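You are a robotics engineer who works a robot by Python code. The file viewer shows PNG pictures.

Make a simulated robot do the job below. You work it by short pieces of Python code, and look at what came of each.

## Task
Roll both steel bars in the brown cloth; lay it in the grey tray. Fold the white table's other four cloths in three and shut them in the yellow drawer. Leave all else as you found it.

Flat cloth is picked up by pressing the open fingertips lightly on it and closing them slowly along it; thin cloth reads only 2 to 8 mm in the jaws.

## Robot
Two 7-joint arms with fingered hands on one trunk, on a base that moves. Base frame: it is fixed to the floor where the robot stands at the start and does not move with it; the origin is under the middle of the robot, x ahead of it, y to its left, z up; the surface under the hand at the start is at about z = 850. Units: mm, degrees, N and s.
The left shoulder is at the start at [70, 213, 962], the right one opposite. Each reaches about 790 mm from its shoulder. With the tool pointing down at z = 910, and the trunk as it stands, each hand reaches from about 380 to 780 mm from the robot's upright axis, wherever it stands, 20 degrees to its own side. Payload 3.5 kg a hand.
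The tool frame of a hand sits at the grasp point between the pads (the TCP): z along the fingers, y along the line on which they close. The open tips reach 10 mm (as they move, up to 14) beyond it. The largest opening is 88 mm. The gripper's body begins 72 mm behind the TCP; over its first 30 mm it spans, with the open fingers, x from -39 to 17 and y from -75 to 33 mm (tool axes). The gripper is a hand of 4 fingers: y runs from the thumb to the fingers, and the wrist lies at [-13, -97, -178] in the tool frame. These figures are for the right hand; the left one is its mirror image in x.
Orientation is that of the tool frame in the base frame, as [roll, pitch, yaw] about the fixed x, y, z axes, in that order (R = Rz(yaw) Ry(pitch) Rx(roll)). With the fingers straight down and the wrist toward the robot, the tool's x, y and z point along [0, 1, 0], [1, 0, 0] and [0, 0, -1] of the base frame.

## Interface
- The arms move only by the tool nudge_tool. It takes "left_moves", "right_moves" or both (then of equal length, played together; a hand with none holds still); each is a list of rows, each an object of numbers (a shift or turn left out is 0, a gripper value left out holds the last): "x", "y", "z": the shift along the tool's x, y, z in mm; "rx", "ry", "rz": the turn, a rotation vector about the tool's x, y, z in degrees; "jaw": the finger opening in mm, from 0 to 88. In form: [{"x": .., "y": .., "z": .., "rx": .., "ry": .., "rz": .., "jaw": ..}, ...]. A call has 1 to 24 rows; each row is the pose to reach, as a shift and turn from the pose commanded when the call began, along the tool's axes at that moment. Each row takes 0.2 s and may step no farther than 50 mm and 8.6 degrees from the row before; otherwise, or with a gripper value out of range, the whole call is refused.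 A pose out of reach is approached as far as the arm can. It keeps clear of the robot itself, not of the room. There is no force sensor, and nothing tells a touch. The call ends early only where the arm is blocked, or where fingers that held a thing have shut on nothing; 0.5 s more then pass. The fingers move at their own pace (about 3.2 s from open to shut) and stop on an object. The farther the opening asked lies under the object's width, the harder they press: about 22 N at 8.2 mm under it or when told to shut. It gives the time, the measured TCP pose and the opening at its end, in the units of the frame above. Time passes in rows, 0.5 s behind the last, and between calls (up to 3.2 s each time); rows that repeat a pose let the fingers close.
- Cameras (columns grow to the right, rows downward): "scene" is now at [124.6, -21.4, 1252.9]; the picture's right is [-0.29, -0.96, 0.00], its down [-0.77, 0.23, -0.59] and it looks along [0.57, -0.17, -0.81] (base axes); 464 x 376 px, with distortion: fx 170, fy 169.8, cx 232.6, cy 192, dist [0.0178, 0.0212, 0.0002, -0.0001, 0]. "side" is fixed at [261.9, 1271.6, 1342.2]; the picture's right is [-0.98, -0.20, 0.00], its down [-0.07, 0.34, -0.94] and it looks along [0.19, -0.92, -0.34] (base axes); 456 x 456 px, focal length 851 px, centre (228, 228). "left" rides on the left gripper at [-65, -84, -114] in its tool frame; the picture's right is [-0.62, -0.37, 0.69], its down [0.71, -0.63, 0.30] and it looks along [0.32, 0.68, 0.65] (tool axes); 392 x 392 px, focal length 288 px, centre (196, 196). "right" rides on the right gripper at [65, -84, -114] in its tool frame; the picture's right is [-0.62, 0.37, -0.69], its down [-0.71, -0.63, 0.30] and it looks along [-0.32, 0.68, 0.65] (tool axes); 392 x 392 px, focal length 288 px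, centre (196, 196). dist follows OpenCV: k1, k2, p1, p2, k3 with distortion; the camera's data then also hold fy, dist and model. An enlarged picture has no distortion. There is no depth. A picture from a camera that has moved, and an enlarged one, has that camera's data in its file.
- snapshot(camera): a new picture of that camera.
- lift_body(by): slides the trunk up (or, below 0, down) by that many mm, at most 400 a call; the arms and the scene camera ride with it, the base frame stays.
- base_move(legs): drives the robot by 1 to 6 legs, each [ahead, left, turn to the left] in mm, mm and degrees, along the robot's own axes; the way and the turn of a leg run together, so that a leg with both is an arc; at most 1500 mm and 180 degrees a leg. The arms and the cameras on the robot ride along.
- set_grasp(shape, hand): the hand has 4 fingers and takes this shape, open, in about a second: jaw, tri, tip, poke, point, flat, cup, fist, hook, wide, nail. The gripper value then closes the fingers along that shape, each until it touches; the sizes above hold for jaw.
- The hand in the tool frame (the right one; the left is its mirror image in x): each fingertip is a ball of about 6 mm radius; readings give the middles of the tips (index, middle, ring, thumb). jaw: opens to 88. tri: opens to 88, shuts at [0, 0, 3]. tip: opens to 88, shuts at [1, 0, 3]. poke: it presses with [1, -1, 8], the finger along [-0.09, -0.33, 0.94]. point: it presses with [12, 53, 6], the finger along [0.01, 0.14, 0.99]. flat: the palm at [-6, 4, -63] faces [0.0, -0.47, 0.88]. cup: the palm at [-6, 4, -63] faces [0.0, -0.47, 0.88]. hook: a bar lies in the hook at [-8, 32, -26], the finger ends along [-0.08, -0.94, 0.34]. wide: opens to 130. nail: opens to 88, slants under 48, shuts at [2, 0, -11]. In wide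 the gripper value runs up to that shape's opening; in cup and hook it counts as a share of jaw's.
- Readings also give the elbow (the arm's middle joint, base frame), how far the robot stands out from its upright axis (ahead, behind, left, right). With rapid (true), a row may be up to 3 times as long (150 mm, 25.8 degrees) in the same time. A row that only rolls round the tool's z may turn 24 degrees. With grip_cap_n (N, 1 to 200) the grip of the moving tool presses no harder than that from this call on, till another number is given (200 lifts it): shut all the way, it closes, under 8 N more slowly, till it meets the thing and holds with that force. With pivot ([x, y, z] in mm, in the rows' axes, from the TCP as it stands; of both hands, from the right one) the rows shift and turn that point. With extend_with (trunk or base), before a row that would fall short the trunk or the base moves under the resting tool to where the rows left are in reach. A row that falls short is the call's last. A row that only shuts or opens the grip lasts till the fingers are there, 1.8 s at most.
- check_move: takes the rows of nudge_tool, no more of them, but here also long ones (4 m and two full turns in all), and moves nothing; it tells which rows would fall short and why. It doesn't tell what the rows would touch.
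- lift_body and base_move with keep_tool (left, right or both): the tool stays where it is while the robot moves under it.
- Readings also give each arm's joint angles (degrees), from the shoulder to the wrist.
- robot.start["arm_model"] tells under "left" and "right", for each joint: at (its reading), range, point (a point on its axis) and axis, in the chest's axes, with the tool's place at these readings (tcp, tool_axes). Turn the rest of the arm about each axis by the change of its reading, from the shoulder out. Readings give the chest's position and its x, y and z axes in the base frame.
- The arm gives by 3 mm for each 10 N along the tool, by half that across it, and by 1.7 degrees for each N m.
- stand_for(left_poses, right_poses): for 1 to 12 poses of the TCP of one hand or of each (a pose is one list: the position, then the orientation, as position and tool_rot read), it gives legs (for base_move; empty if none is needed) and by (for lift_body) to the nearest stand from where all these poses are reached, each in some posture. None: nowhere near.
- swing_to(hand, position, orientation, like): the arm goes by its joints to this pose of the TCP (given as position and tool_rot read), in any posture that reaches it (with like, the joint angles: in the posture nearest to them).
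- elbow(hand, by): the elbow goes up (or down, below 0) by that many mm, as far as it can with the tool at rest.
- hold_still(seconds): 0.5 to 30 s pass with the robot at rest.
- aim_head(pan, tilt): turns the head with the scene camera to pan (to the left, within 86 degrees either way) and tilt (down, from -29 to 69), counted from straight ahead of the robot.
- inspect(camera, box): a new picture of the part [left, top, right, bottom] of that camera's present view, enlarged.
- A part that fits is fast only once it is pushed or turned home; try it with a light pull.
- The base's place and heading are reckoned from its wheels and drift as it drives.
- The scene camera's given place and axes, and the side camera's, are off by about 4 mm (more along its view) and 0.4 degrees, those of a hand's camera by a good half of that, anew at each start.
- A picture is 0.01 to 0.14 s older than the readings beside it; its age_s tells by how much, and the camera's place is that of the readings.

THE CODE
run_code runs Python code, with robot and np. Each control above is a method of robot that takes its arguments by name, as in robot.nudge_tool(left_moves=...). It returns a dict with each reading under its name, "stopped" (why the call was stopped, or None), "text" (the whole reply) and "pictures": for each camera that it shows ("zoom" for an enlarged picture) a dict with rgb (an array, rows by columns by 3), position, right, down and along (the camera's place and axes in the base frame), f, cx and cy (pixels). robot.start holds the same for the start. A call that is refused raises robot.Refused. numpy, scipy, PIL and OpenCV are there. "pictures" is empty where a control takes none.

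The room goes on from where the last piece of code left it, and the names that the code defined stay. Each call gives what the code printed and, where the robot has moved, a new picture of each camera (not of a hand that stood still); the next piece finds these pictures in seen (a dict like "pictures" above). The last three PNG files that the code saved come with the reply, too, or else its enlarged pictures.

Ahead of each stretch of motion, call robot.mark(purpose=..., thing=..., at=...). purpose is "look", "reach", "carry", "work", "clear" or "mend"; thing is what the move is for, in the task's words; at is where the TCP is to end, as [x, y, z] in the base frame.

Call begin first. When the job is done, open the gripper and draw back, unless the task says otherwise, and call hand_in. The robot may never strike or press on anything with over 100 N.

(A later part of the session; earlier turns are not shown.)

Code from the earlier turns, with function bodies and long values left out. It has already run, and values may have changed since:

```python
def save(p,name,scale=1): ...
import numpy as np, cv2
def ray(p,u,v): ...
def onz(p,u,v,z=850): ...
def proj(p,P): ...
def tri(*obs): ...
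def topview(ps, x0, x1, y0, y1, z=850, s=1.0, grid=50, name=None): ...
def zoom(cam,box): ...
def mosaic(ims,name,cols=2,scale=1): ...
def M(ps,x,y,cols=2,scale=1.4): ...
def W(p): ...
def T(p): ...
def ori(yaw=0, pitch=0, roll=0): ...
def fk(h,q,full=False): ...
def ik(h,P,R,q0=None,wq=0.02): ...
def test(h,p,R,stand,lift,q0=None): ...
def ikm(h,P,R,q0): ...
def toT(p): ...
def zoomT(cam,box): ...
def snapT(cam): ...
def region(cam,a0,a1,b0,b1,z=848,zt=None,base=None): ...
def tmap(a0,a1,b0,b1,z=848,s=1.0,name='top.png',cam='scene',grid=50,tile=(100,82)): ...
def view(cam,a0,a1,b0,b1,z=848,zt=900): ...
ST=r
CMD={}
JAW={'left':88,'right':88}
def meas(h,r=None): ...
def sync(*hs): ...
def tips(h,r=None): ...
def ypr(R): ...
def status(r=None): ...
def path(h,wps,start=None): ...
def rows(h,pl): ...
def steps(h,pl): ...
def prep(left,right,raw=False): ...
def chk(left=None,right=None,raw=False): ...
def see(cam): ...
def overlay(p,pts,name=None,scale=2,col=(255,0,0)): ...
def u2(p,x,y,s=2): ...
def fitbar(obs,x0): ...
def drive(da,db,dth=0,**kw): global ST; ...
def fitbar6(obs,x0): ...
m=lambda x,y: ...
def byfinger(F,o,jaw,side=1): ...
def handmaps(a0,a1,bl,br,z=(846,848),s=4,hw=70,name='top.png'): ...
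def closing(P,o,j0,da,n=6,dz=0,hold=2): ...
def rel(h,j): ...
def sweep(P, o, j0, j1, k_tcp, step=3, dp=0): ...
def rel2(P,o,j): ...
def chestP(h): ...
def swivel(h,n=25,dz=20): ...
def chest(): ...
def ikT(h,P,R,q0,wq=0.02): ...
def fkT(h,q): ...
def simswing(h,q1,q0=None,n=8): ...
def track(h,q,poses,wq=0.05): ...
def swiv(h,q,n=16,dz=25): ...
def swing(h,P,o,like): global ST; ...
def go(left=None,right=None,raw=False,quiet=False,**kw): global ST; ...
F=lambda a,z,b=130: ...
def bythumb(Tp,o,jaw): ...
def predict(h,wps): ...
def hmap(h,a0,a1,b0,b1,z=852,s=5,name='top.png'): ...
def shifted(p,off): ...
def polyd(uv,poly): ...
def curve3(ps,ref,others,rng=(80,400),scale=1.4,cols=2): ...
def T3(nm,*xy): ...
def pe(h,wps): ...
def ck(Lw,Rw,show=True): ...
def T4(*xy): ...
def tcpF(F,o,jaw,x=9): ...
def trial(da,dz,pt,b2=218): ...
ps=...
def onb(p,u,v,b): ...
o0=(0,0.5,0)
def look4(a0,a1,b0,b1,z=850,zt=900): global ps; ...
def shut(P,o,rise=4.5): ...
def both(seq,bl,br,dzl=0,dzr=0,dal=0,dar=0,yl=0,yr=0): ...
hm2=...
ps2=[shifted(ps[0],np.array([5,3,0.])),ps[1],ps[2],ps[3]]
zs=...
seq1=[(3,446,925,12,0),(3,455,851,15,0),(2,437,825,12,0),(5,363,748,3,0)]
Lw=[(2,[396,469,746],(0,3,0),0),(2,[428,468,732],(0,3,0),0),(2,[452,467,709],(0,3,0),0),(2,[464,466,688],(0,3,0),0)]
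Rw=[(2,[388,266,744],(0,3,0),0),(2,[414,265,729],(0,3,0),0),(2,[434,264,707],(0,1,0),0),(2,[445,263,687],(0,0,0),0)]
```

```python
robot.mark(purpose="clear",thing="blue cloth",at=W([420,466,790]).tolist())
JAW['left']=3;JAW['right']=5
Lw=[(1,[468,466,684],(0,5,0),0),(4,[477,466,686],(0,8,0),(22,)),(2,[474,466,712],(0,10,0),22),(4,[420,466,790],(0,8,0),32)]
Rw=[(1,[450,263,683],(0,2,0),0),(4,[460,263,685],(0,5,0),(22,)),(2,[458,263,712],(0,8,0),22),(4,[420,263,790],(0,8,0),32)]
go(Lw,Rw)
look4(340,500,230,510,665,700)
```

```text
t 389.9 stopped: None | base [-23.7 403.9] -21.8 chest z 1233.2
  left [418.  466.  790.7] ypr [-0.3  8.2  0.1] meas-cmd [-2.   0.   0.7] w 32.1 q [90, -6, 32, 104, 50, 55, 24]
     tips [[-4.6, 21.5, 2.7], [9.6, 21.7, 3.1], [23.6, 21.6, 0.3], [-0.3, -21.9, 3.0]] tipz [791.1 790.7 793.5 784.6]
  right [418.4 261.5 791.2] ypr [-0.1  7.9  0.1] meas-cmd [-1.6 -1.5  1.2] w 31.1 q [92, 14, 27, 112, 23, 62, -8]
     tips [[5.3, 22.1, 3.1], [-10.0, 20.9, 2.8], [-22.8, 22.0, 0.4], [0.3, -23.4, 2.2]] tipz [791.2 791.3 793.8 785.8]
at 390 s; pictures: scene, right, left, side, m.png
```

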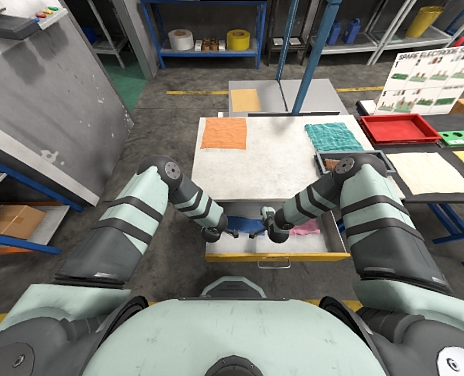

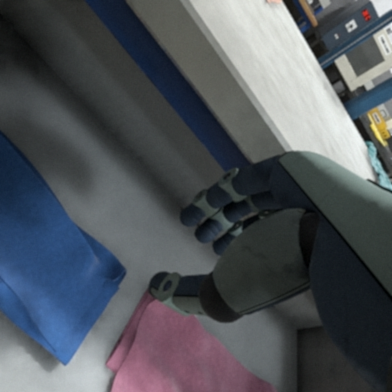

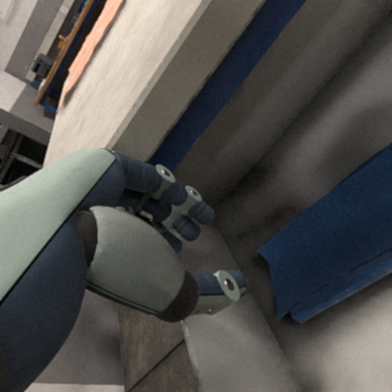

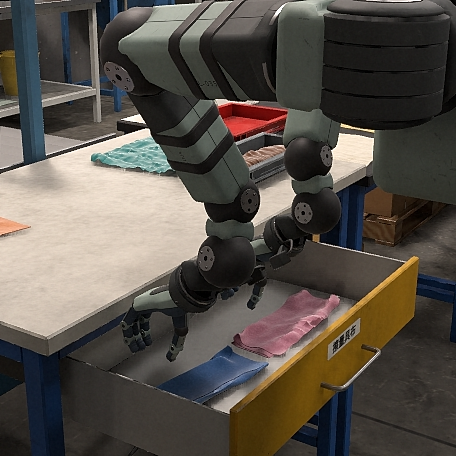

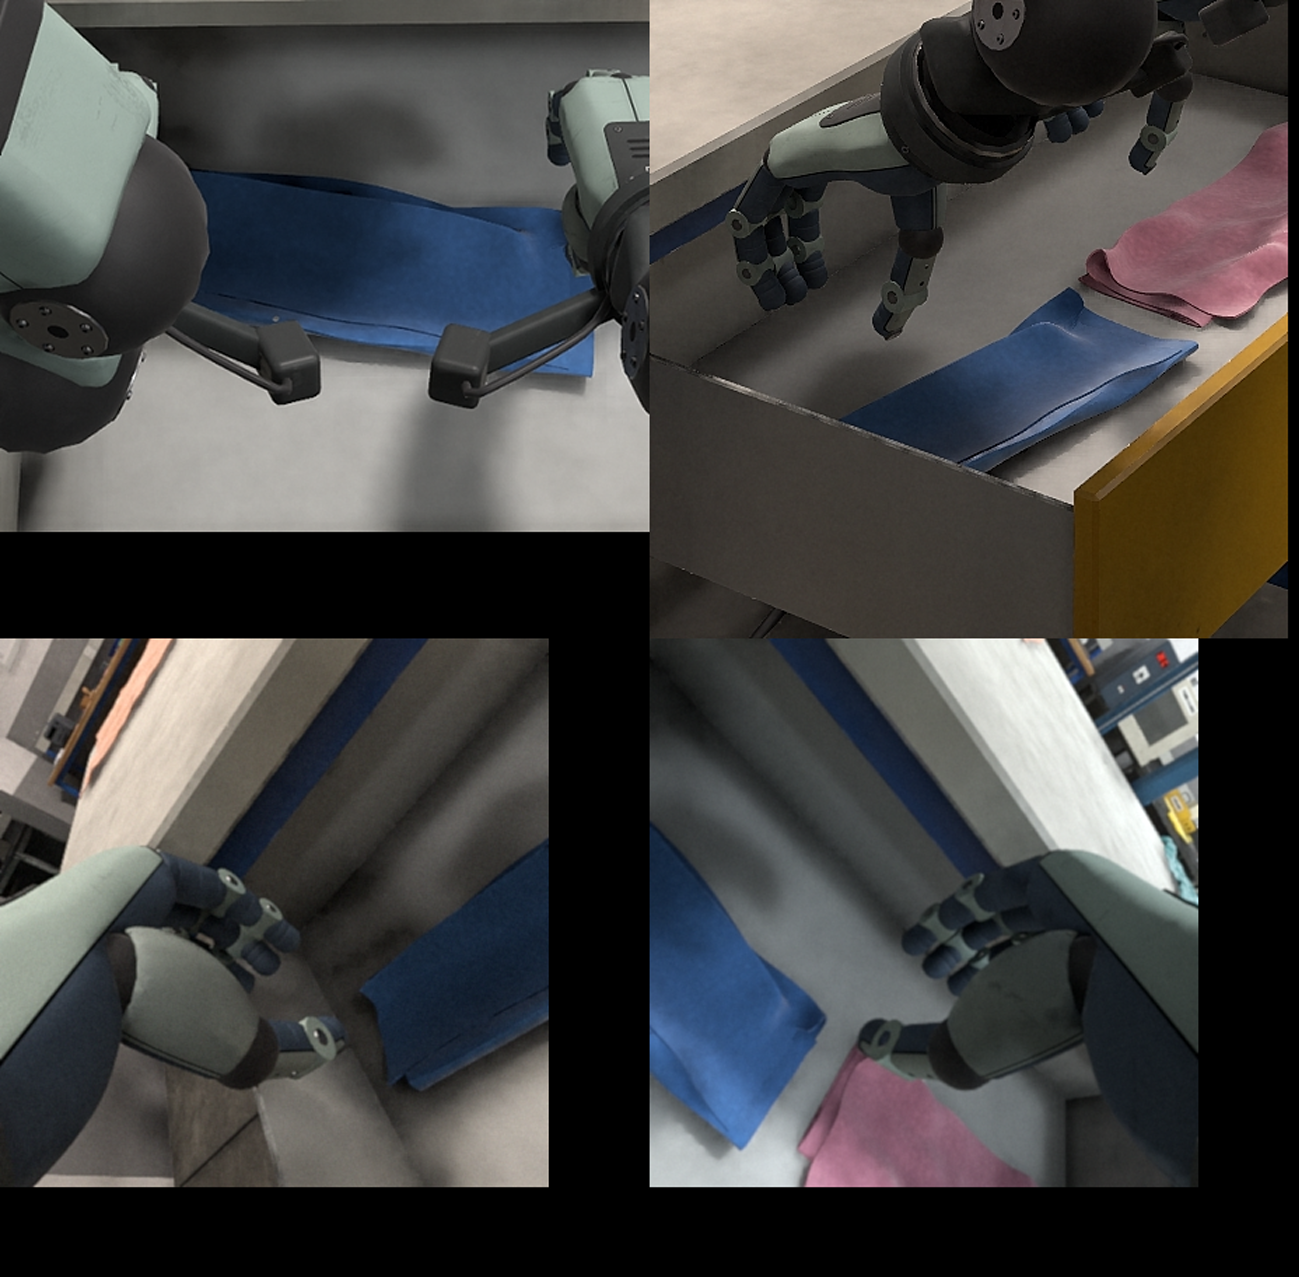

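```python
robot.mark(purpose="reach",thing="orange cloth",at=W([888,555,855]).tolist())
Lw=[(4,[425,480,905],(0,5,0),42),(7,[672,527,1000],o0,54)]
Rw=[(4,[425,280,905],(0,5,0),42),(7,[672,330,1000],o0,54)]
print(pe('left',Lw)[1],pe('right',Rw)[1])
if ck(Lw,Rw):
    go(Lw,Rw,quiet=True)
    tmap(250,560,-100,560,z=672,s=1.8,name='d.png')
    r=robot.lift_body(by=-75); ST.update(r); sync('left','right')
    drive(180,28,0)
    tmap(770,1100,280,630,z=850,s=2.4,name='top.png')
    hm2(780,1090,530,380)
```

```text
left end q [110.   5.  35.  59.  32.  -9. -22.] maxerr 0.1 max q6 52 right end q [107.  -1.  41.  52.  39.  -8. -23.] maxerr 0.1 max q6 60
    ['every row is in reach']
Traceback (most recent call last):
  File "code161", line 6, in <module>
    go(Lw,Rw,quiet=True)
    ~~^^^^^^^^^^^^^^^^^^
  File "code48", line 13, in go
    if not kw.get('rapid'): assert s[0]<=49.9 and s[1]<=8.55,(h,s)
                                   ^^^^^^^^^^^^^^^^^^^^^^^^^
AssertionError: ('left', (np.float64(56.195820675430525), np.float64(0.7500000000000011)))
at 390 s; pictures: scene, side
```

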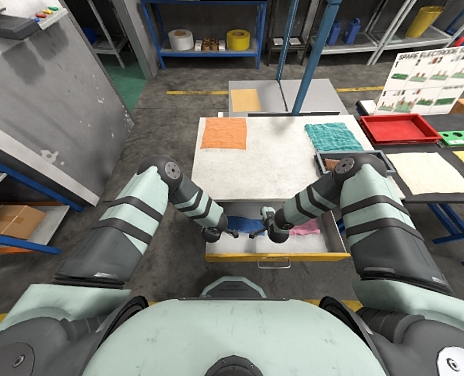

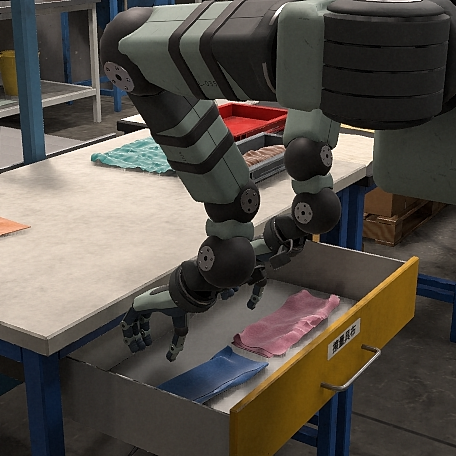

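```python
Lw=[(4,[425,480,905],(0,5,0),42),(9,[672,527,1000],o0,54)]
Rw=[(4,[425,280,905],(0,5,0),42),(9,[672,330,1000],o0,54)]
go(Lw,Rw,quiet=True)
tmap(250,560,-100,560,z=672,s=1.8,name='d.png')
r=robot.lift_body(by=-75); ST.update(r); sync('left','right')
drive(180,28,0)
tmap(770,1100,280,630,z=850,s=2.4,name='top.png')
hm2(780,1090,530,380)
```

```text
t 397.5 stopped: None | base [154.4 430.7] -21.3 chest z 1159.1
  left [849.1 556.1 925.2] ypr [-0.1  0.3  0.3] meas-cmd [0. 0. 0.] w 52.1 q [110, 6, 39, 59, 35, -7, -25]
     tips [[-5.7, 32.9, 3.2], [8.8, 33.5, 3.0], [22.9, 32.8, -0.1], [0.9, -34.1, 2.8]] tipz [922.1 922.4 925.6 922.2]
  right [849.  358.6 925.5] ypr [0.2 0.6 0. ] meas-cmd [0. 0. 0.] w 52.1 q [105, 2, 48, 53, 43, -4, -29]
     tips [[5.3, 31.3, 2.4], [-9.7, 31.6, 3.2], [-23.0, 33.5, 0.3], [0.7, -33.2, 1.5]] tipz [923.4 922.6 925.6 923.7]
at 398 s; pictures: scene, right, left, side, d.png, top.png, h.png
```

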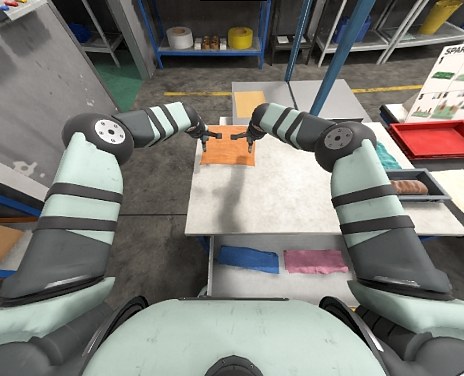

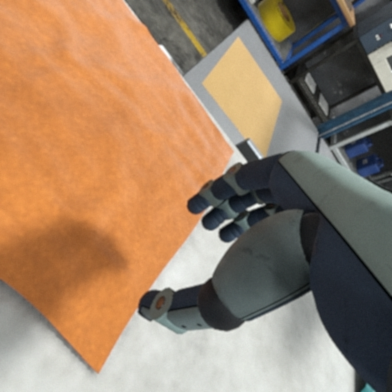

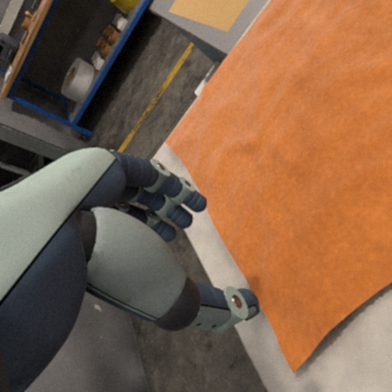

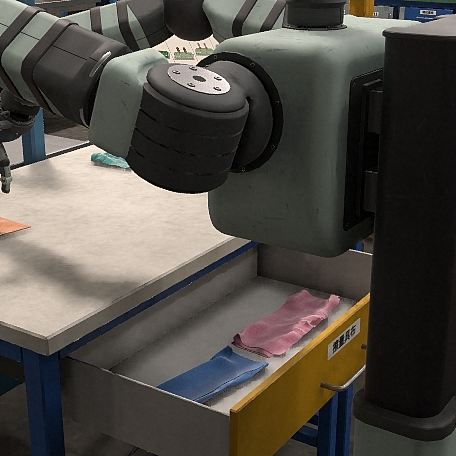

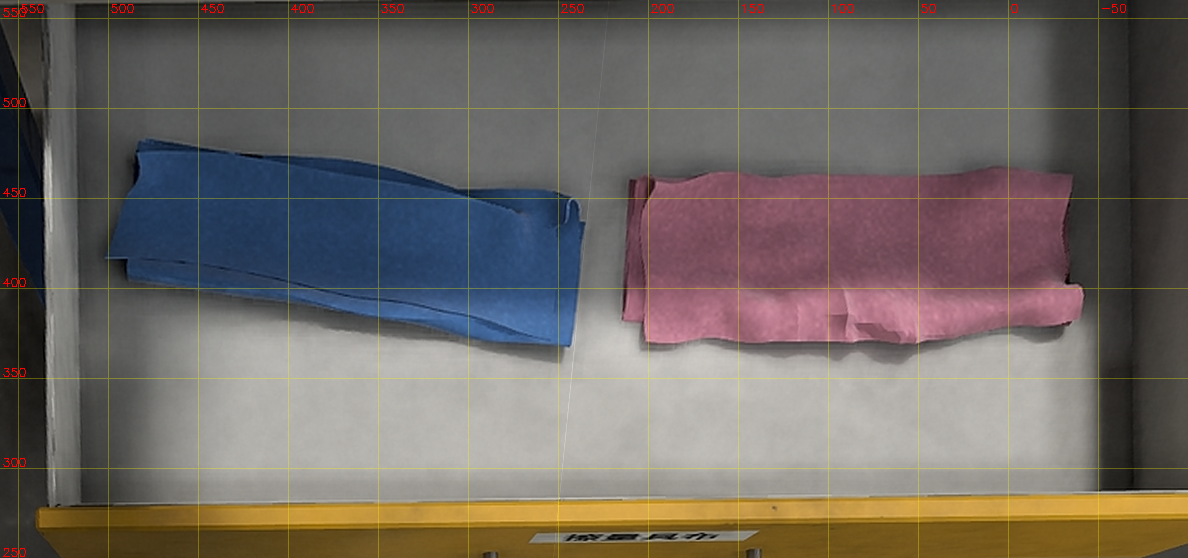

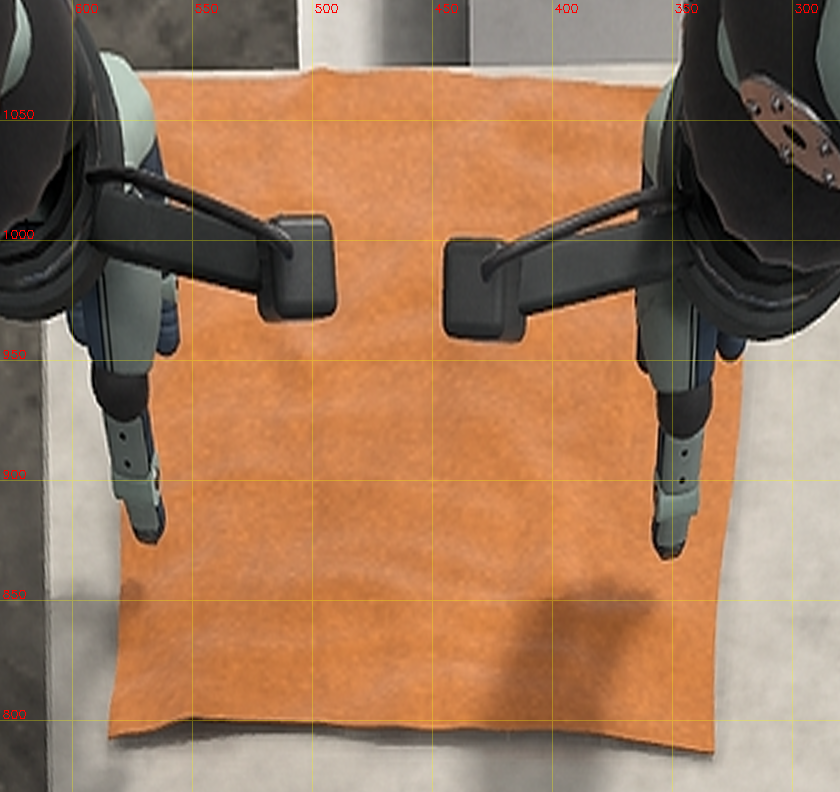

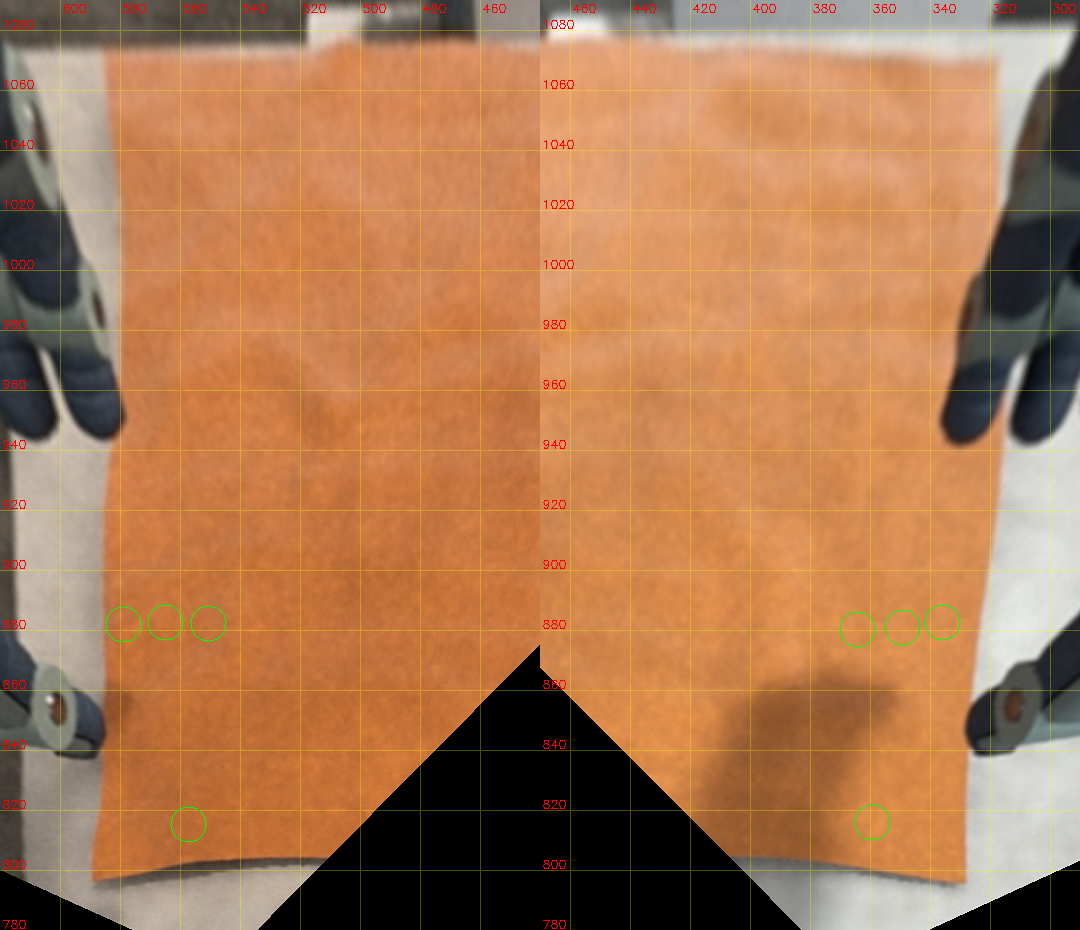

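```python
PL=np.array([890,555,855.2]);PR=np.array([889,352,856.2])
Lw=[(3,PL+[0,0,14],o0,54),(2,PL,o0,54),(1,None,None,54)]+sweep(PL,o0,54,27,-0.4)
Rw=[(3,PR+[0,0,14],o0,54),(2,PR,o0,54),(1,None,None,54)]+sweep(PR,o0,54,27,-0.4)
print(pe('left',Lw)[1],pe('right',Rw)[1])
if ck(Lw,Rw):
    go(Lw,Rw,grip_cap_n=200)
    ps=[view('scene',800,980,320,590),zoomT('left',[130,130,330,330]),snapT('left'),snapT('right')]
    ps[1]=zoomT('right',[70,130,270,330]); ps[2]=zoomT('left',[130,130,330,330])
    mosaic([p['rgb'] for p in (ps[0],ps[3],ps[2],ps[1])],'m.png',2,1.4)
```

```text
left end q [ 93.  -3.  29.  34.  26. -16. -23.] maxerr 0.2 max q6 -12 right end q [ 93. -10.  17.  31.  21. -21.  -9.] maxerr 0.6 max q6 -10
    ['every row is in reach']
t 401.0 stopped: None | base [154.3 430.8] -21.3 chest z 1158.3
  left [880.7 554.9 857.5] ypr [-0.2  0.6  0.2] meas-cmd [ 1.5 -0.1  2.3] w 24.1 q [94, -3, 30, 33, 27, -16, -24]
     tips [[-4.9, 13.2, 2.4], [9.5, 18.2, 2.5], [22.8, 15.8, 0.0], [-0.8, -8.5, 0.1]] tipz [855.2 855.2 857.7 857.3]
  right [881.  353.  861.7] ypr [-0.1  1.   0.1] meas-cmd [2.8 1.  5.5] w 26.7 q [94, -11, 14, 33, 19, -21, -6]
     tips [[4.5, 15.3, 2.2], [-8.7, 18.3, 1.5], [-23.4, 15.6, 0.0], [1.0, -10.3, 1.6]] tipz [859.8 860.5 861.9 859.9]
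at 401 s; pictures: scene, right, left, side, m.png
```

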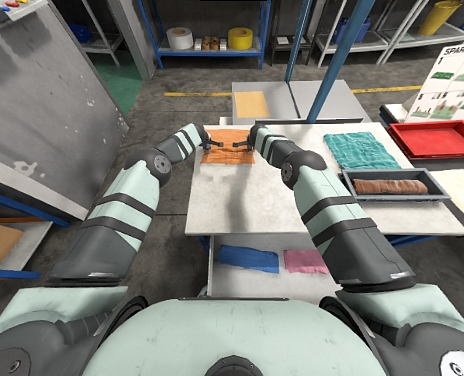

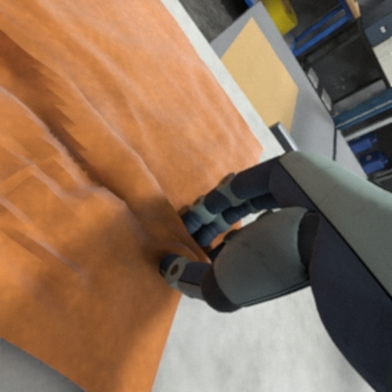

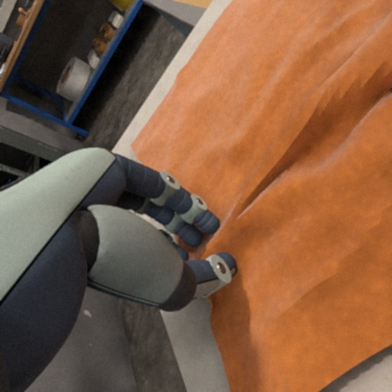

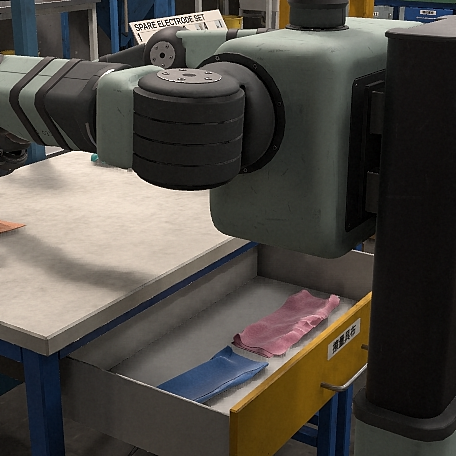

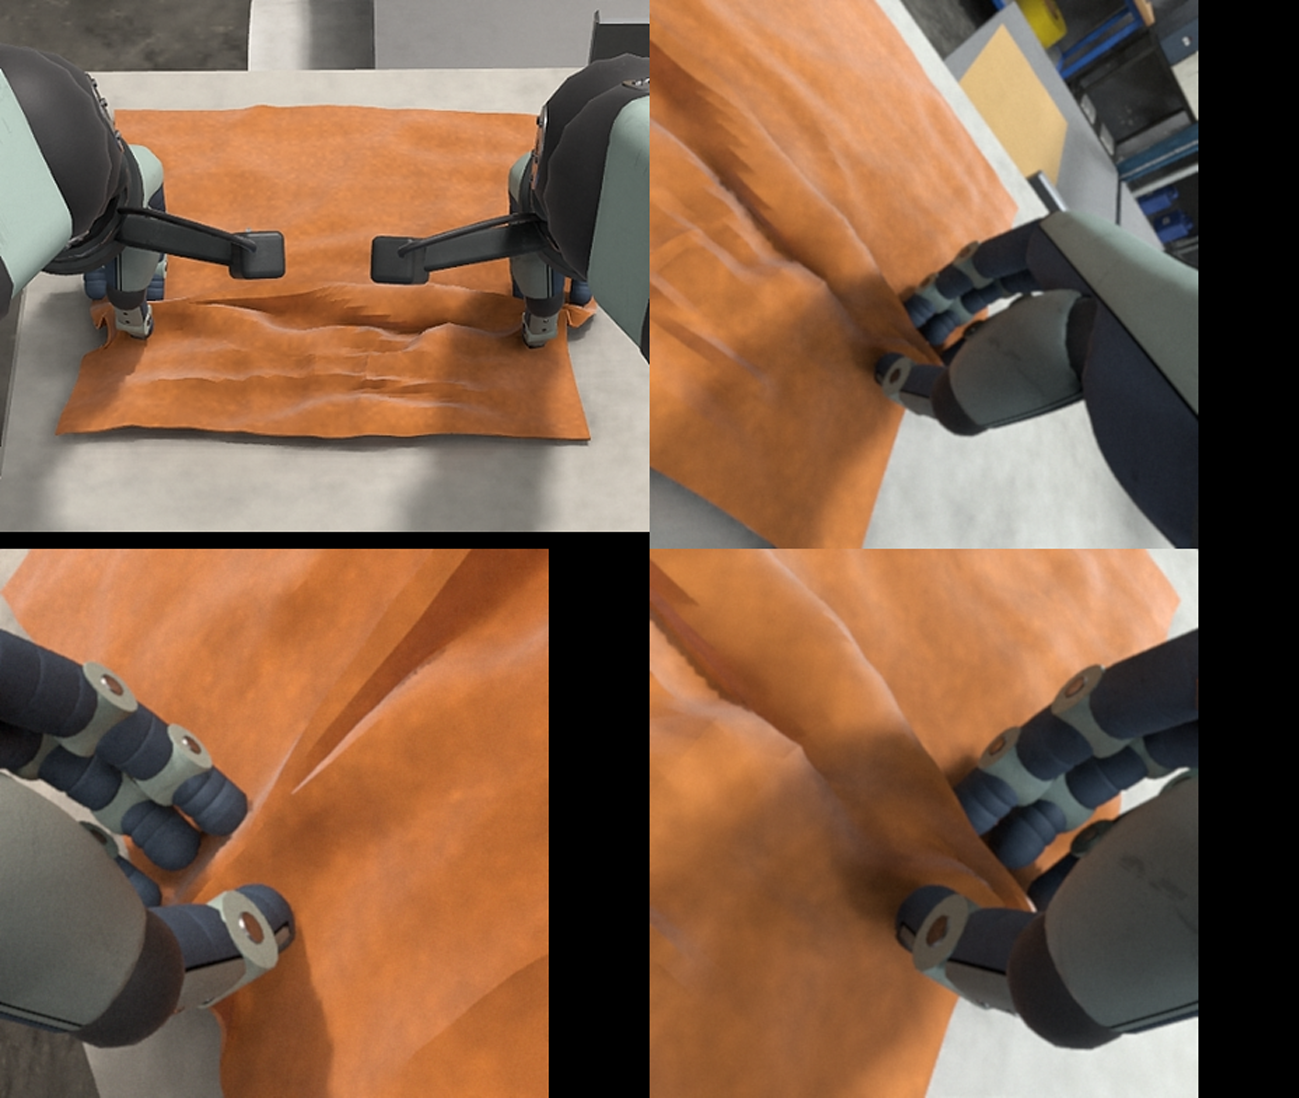

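```python
PL=CMD['left'][0].copy();PR=CMD['right'][0].copy()
go(shut(PL+[1,0,0],o0,2.2),shut(PR+[2,0,0],o0,4.5),grip_cap_n=14)
go([(4,PL+[0,0,45],o0,0)],[(4,PR+[2,0,46],o0,0)])
ps=[view('scene',800,980,320,590),zoomT('scene',[195,135,262,170]),snapT('left'),snapT('right')]
mosaic([p['rgb'] for p in ps],'m.png',2,1.4)
```

```text
t 403.4 stopped: None | base [154.3 430.8] -21.3 chest z 1158.3
  left [881.  555.2 858.7] ypr [-0.1  0.4  0.2] meas-cmd [0.8 0.2 1.3] w 7.3 q [94, -3, 30, 34, 27, -16, -24]
     tips [[-6.7, 8.7, 3.1], [9.3, 9.0, 1.9], [23.5, 4.7, 0.1], [-1.0, -4.4, 0.6]] tipz [855.6 856.9 858.7 858.1]
  right [881.5 353.2 862. ] ypr [-0.   0.5 -0. ] meas-cmd [1.3 1.2 1.3] w 11.1 q [94, -11, 14, 32, 19, -22, -6]
     tips [[5.0, 10.6, 1.9], [-9.6, 11.2, 2.6], [-22.9, 7.0, 0.1], [-0.5, -2.6, -1.1]] tipz [860.2 859.5 862.  863.1]
t 405.3 stopped: None | base [154.3 430.8] -21.3 chest z 1158.2
  left [877.9 554.3 900.7] ypr [-0.1  0.3  0.3] meas-cmd [-1.3 -0.7  0.5] w 6.7 q [102, -1, 32, 42, 30, -16, -24]
     tips [[-6.7, 8.7, 3.1], [9.3, 9.0, 1.9], [23.5, 4.7, 0.1], [-1.0, -4.4, 0.6]] tipz [897.6 898.9 900.7 900.1]
  right [878.9 351.7 904.1] ypr [-0.2  0.4  0. ] meas-cmd [-1.3 -0.3  1.9] w 7.6 q [103, -9, 16, 41, 20, -22, -6]
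     tips [[4.9, 10.4, 3.6], [-8.9, 11.8, 4.2], [-23.1, 5.0, 0.7], [1.1, -1.4, -0.3]] tipz [900.6 900.  903.4 904.4]
at 405 s; pictures: scene, right, left, side, m.png
```

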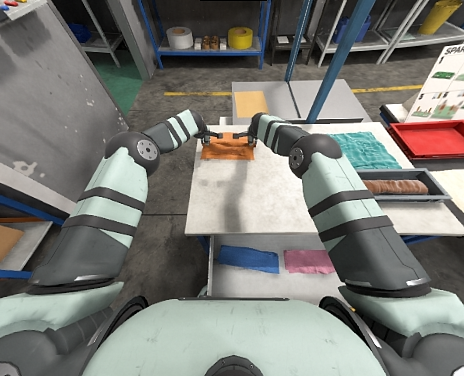

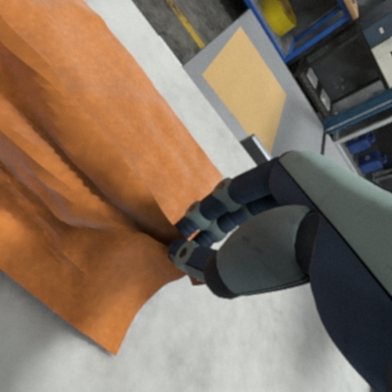

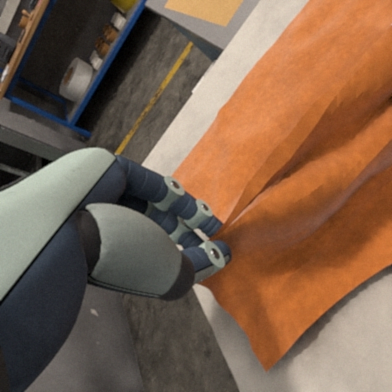

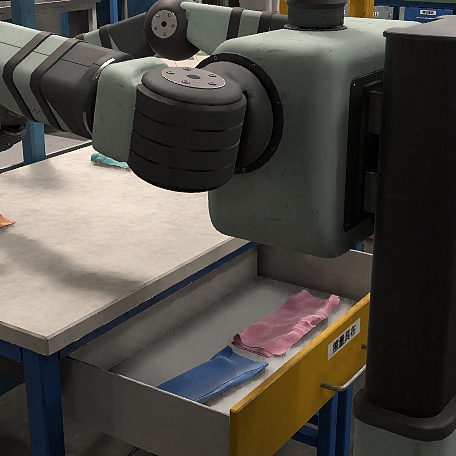

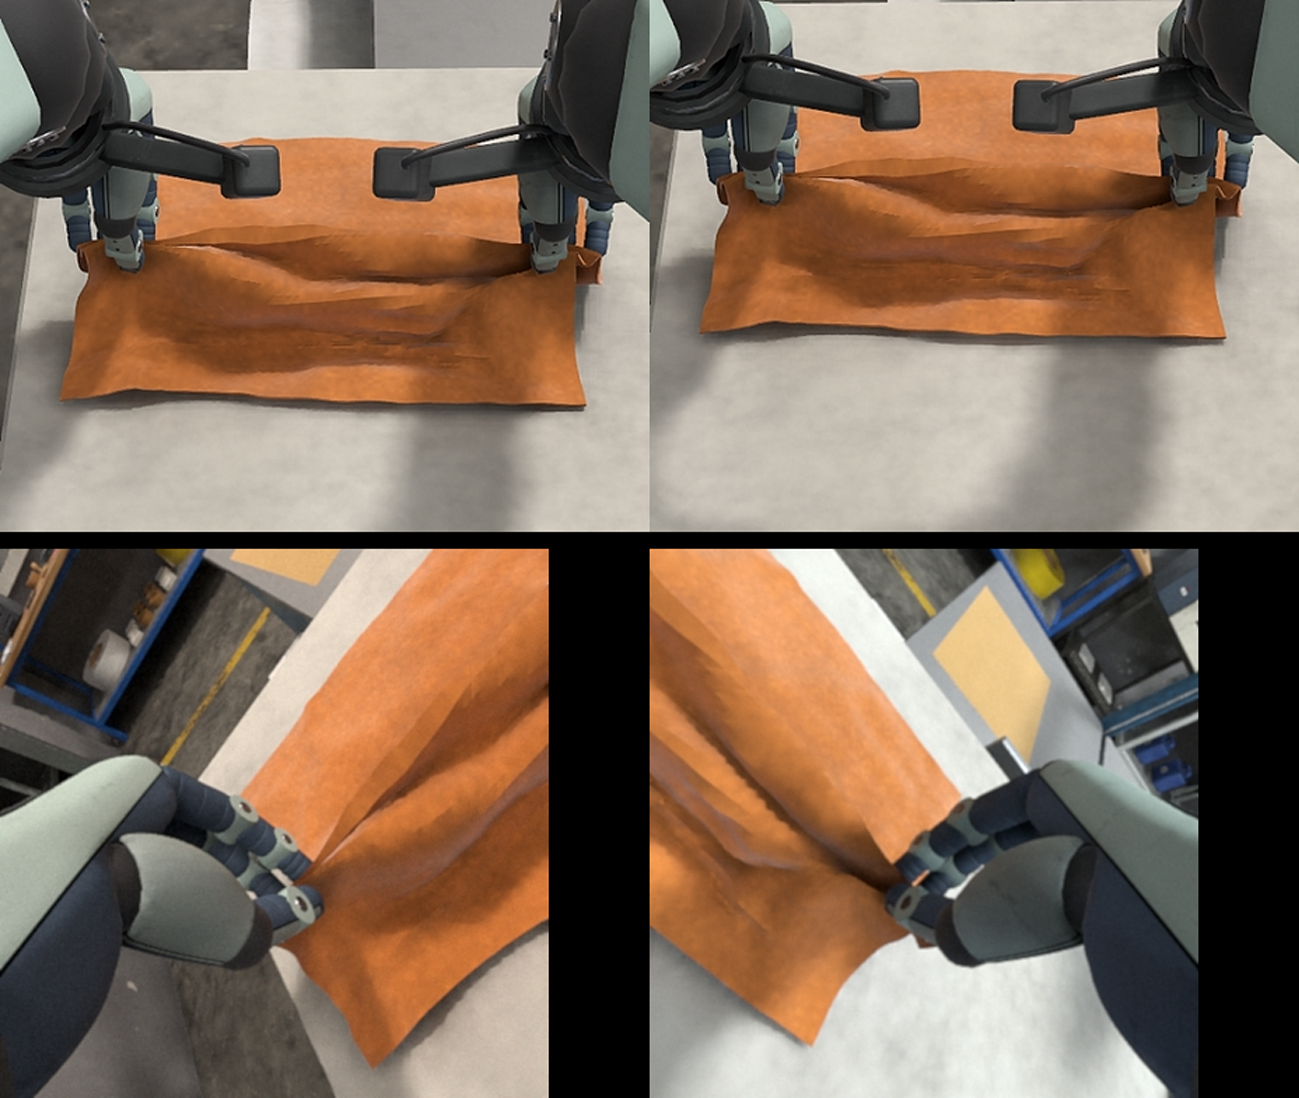

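```python
robot.mark(purpose="carry",thing="orange cloth",at=W([378,470,850]).tolist())
Lw=[(3,[860,550,970],(0,2,0),0),(8,[610,522,970],(0,0,0),0)]
Rw=[(3,[860,346,970],(0,2,0),0),(8,[610,318,970],(0,0,0),0)]
go(Lw[:1],Rw[:1],quiet=True)
r=robot.lift_body(by=75); ST.update(r); sync('left','right'); JAW['left']=JAW['right']=0
Lw=[(9,[612,522,1040],(0,0,0),0)];Rw=[(9,[612,318,1040],(0,0,0),0)]
print(pe('left',Lw)[1],pe('right',Rw)[1])
if ck(Lw,Rw):
    go(Lw,Rw,quiet=True)
    drive(-225,-50,0)
    look4(350,420,240,500,860,1060)
```

```text
left end q [137.  13.  46. 127.  50.  15.  15.] maxerr 0.0 max q6 15 right end q [147.   6.  29. 130.  31.  15.  14.] maxerr 0.0 max q6 15
    ['every row is in reach']
t 412.9 stopped: None | base [-68.5 384.2] -21.3 chest z 1233.9
  left [ 385.5  472.  1041.3] ypr [-0.   0.6 -0.3] meas-cmd [0. 0. 0.] w 6.7 q [137, 13, 47, 128, 50, 16, 16]
     tips [[-6.7, 8.7, 3.1], [9.3, 9.0, 1.9], [23.5, 4.7, 0.1], [-1.9, -4.3, 1.5]] tipz [1038.3 1039.4 1041.1 1039.8]
  right [ 385.9  267.3 1042.2] ypr [ 0.4  0.3 -0.1] meas-cmd [0. 0. 0.] w 5.9 q [147, 6, 29, 131, 31, 15, 14]
     tips [[5.2, 9.6, 4.1], [-9.4, 10.6, 3.8], [-23.4, 3.9, 1.0], [0.5, -3.0, 0.7]] tipz [1038.1 1038.5 1041.3 1041.5]
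at 413 s; pictures: scene, right, left, side, m.png
```

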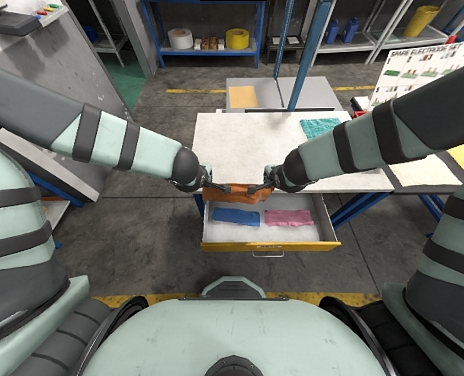

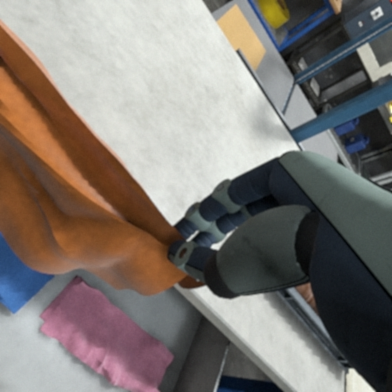

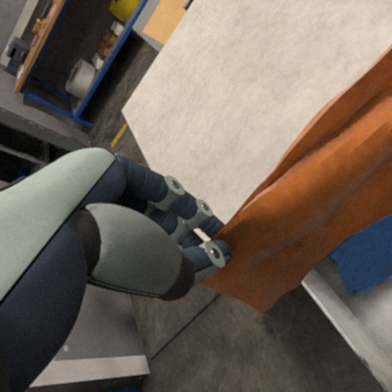

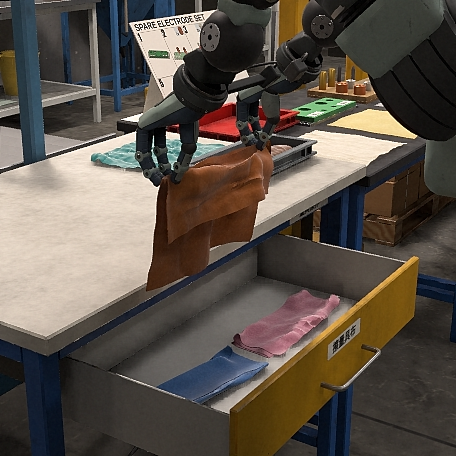

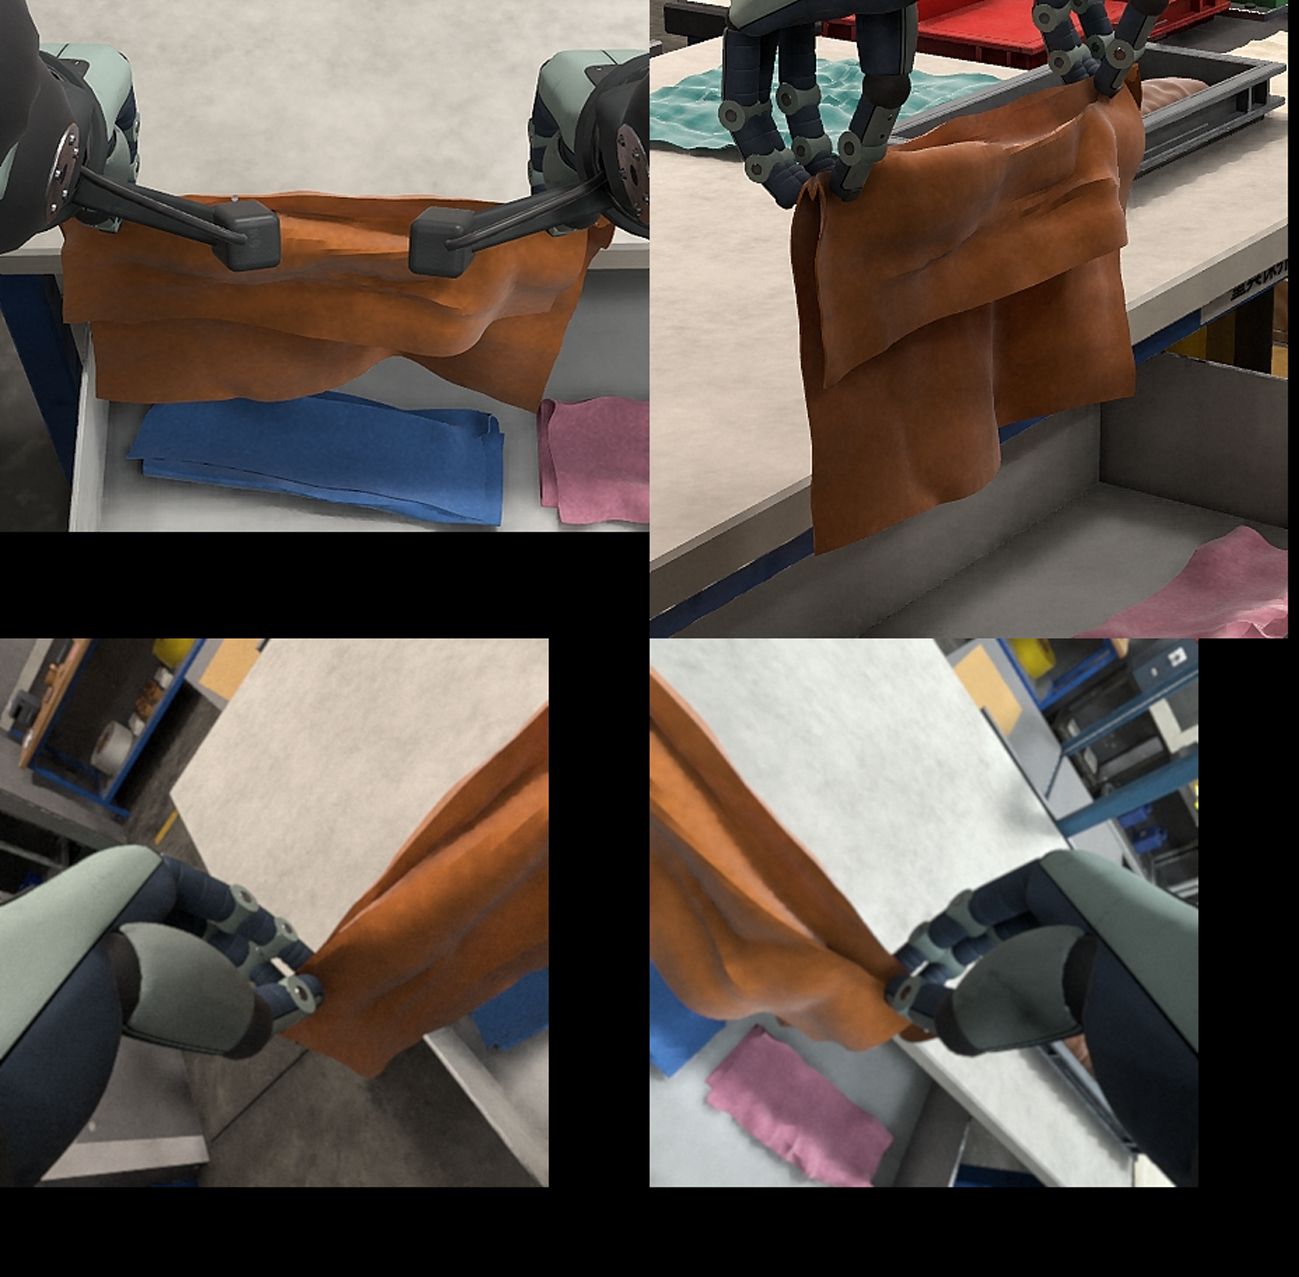

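```python
ps2=[shifted(ps[0],np.array([5,3,0.])),ps[1],ps[2],ps[3]]
print('short L',T4((64,322),(824,388)),'short R',T4((558,310),(1125,243)),'long R',T4((538,412),(1134,396)),'long L',T4((97,400),(815,555)),'wave near',T4((320,392),(995,478)),'wave far',T4((400,355),(1000,428)),sep='\n')
for nm,xy,b in (('crestL',(820,177),495),('thumbL',(845,188),466),('thumbR',(1108,84),272),('longL',(815,555),495),('shortL',(824,388),495)):
    print(nm,np.round(onb(*M(ps2,*xy),b),1))
tmap(230,500,200,560,z=767,s=3,name='top.png')
```

```text
short L
(array([373.4, 502.1, 961.7]), [2.3, 2.3])
short R
(array([382.9, 256.4, 954.6]), [0.6, 0.6])
long R
(array([369.2, 257.9, 877.9]), [6.6, 6.6])
long L
(array([375.6, 498.6, 883.6]), [8.9, 8.9])
wave near
(array([376.8, 374.7, 876.8]), [2.0, 2.0])
wave far
(array([400.7, 330.9, 879.7]), [4.3, 4.3])
crestL [ 380.6  495.  1047.4]
thumbL [ 390.4  466.  1033.9]
thumbR [ 384.7  272.  1035.5]
longL [388.2 495.  883.6]
shortL [381.3 495.  959. ]
at 416 s; pictures: top.png
```

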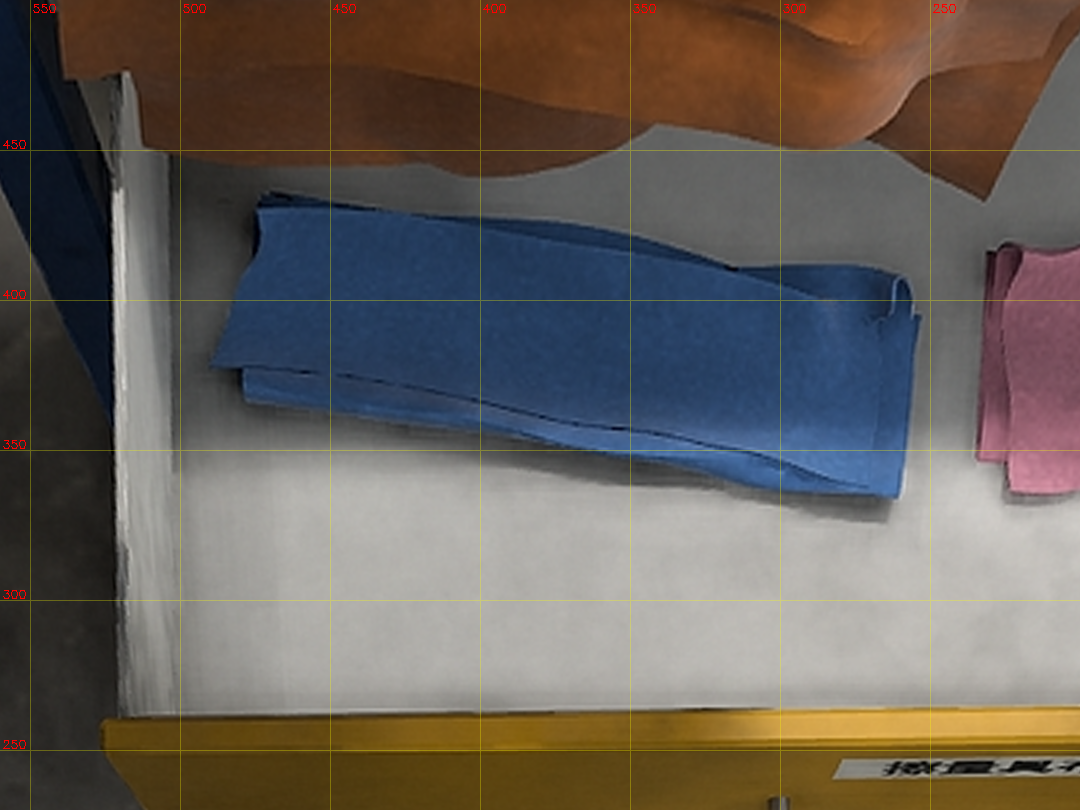

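```python
seq1=[(4,388,900,0,0),(2,386,843,-3,0),(2,367,817,-10,0),(3,322,772,-26,0),(2,299,742,-35,0)]
Lw,Rw=both(seq1,472,264)
print(pe('left',Lw)[1],pe('right',Rw)[1])
if ck(Lw,Rw):
    robot.mark(purpose="work",thing="orange cloth",at=W([365,472,688]).tolist())
    go(Lw,Rw)
    look4(270,420,230,510,665,750)
    tmap(240,480,200,540,z=668,s=3,name='top.png')
```

```text
left end q [89.  4. 32. 91. 32.  4. -4.] maxerr 0.0 max q6 36 right end q [94. -0. 18. 95. 18.  3.  2.] maxerr 0.0 max q6 36
    ['every row is in reach']
t 419.6 stopped: None | base [-68.5 384.3] -21.3 chest z 1234.0
  left [300.2 471.5 740.8] ypr [  0.1 -35.1   0.2] meas-cmd [ 1.2 -0.5 -1.2] w 5.5 q [89, 3, 32, 92, 32, 5, -2]
     tips [[-6.2, 8.2, 2.6], [8.9, 8.1, 3.6], [22.7, 4.2, 0.9], [-2.3, -4.9, 1.5]] tipz [733.9 733.2 737.7 742.4]
  right [299.7 264.5 741.2] ypr [  0.4 -35.1   0.2] meas-cmd [ 0.7  0.5 -0.8] w 5.7 q [94, -1, 18, 96, 17, 3, 2]
     tips [[5.1, 9.1, 3.2], [-9.1, 8.8, 2.7], [-23.4, 3.9, 1.0], [0.5, -3.0, 0.7]] tipz [733.4 733.9 738.1 742.4]
at 420 s; pictures: scene, right, left, side, m.png, top.png
```

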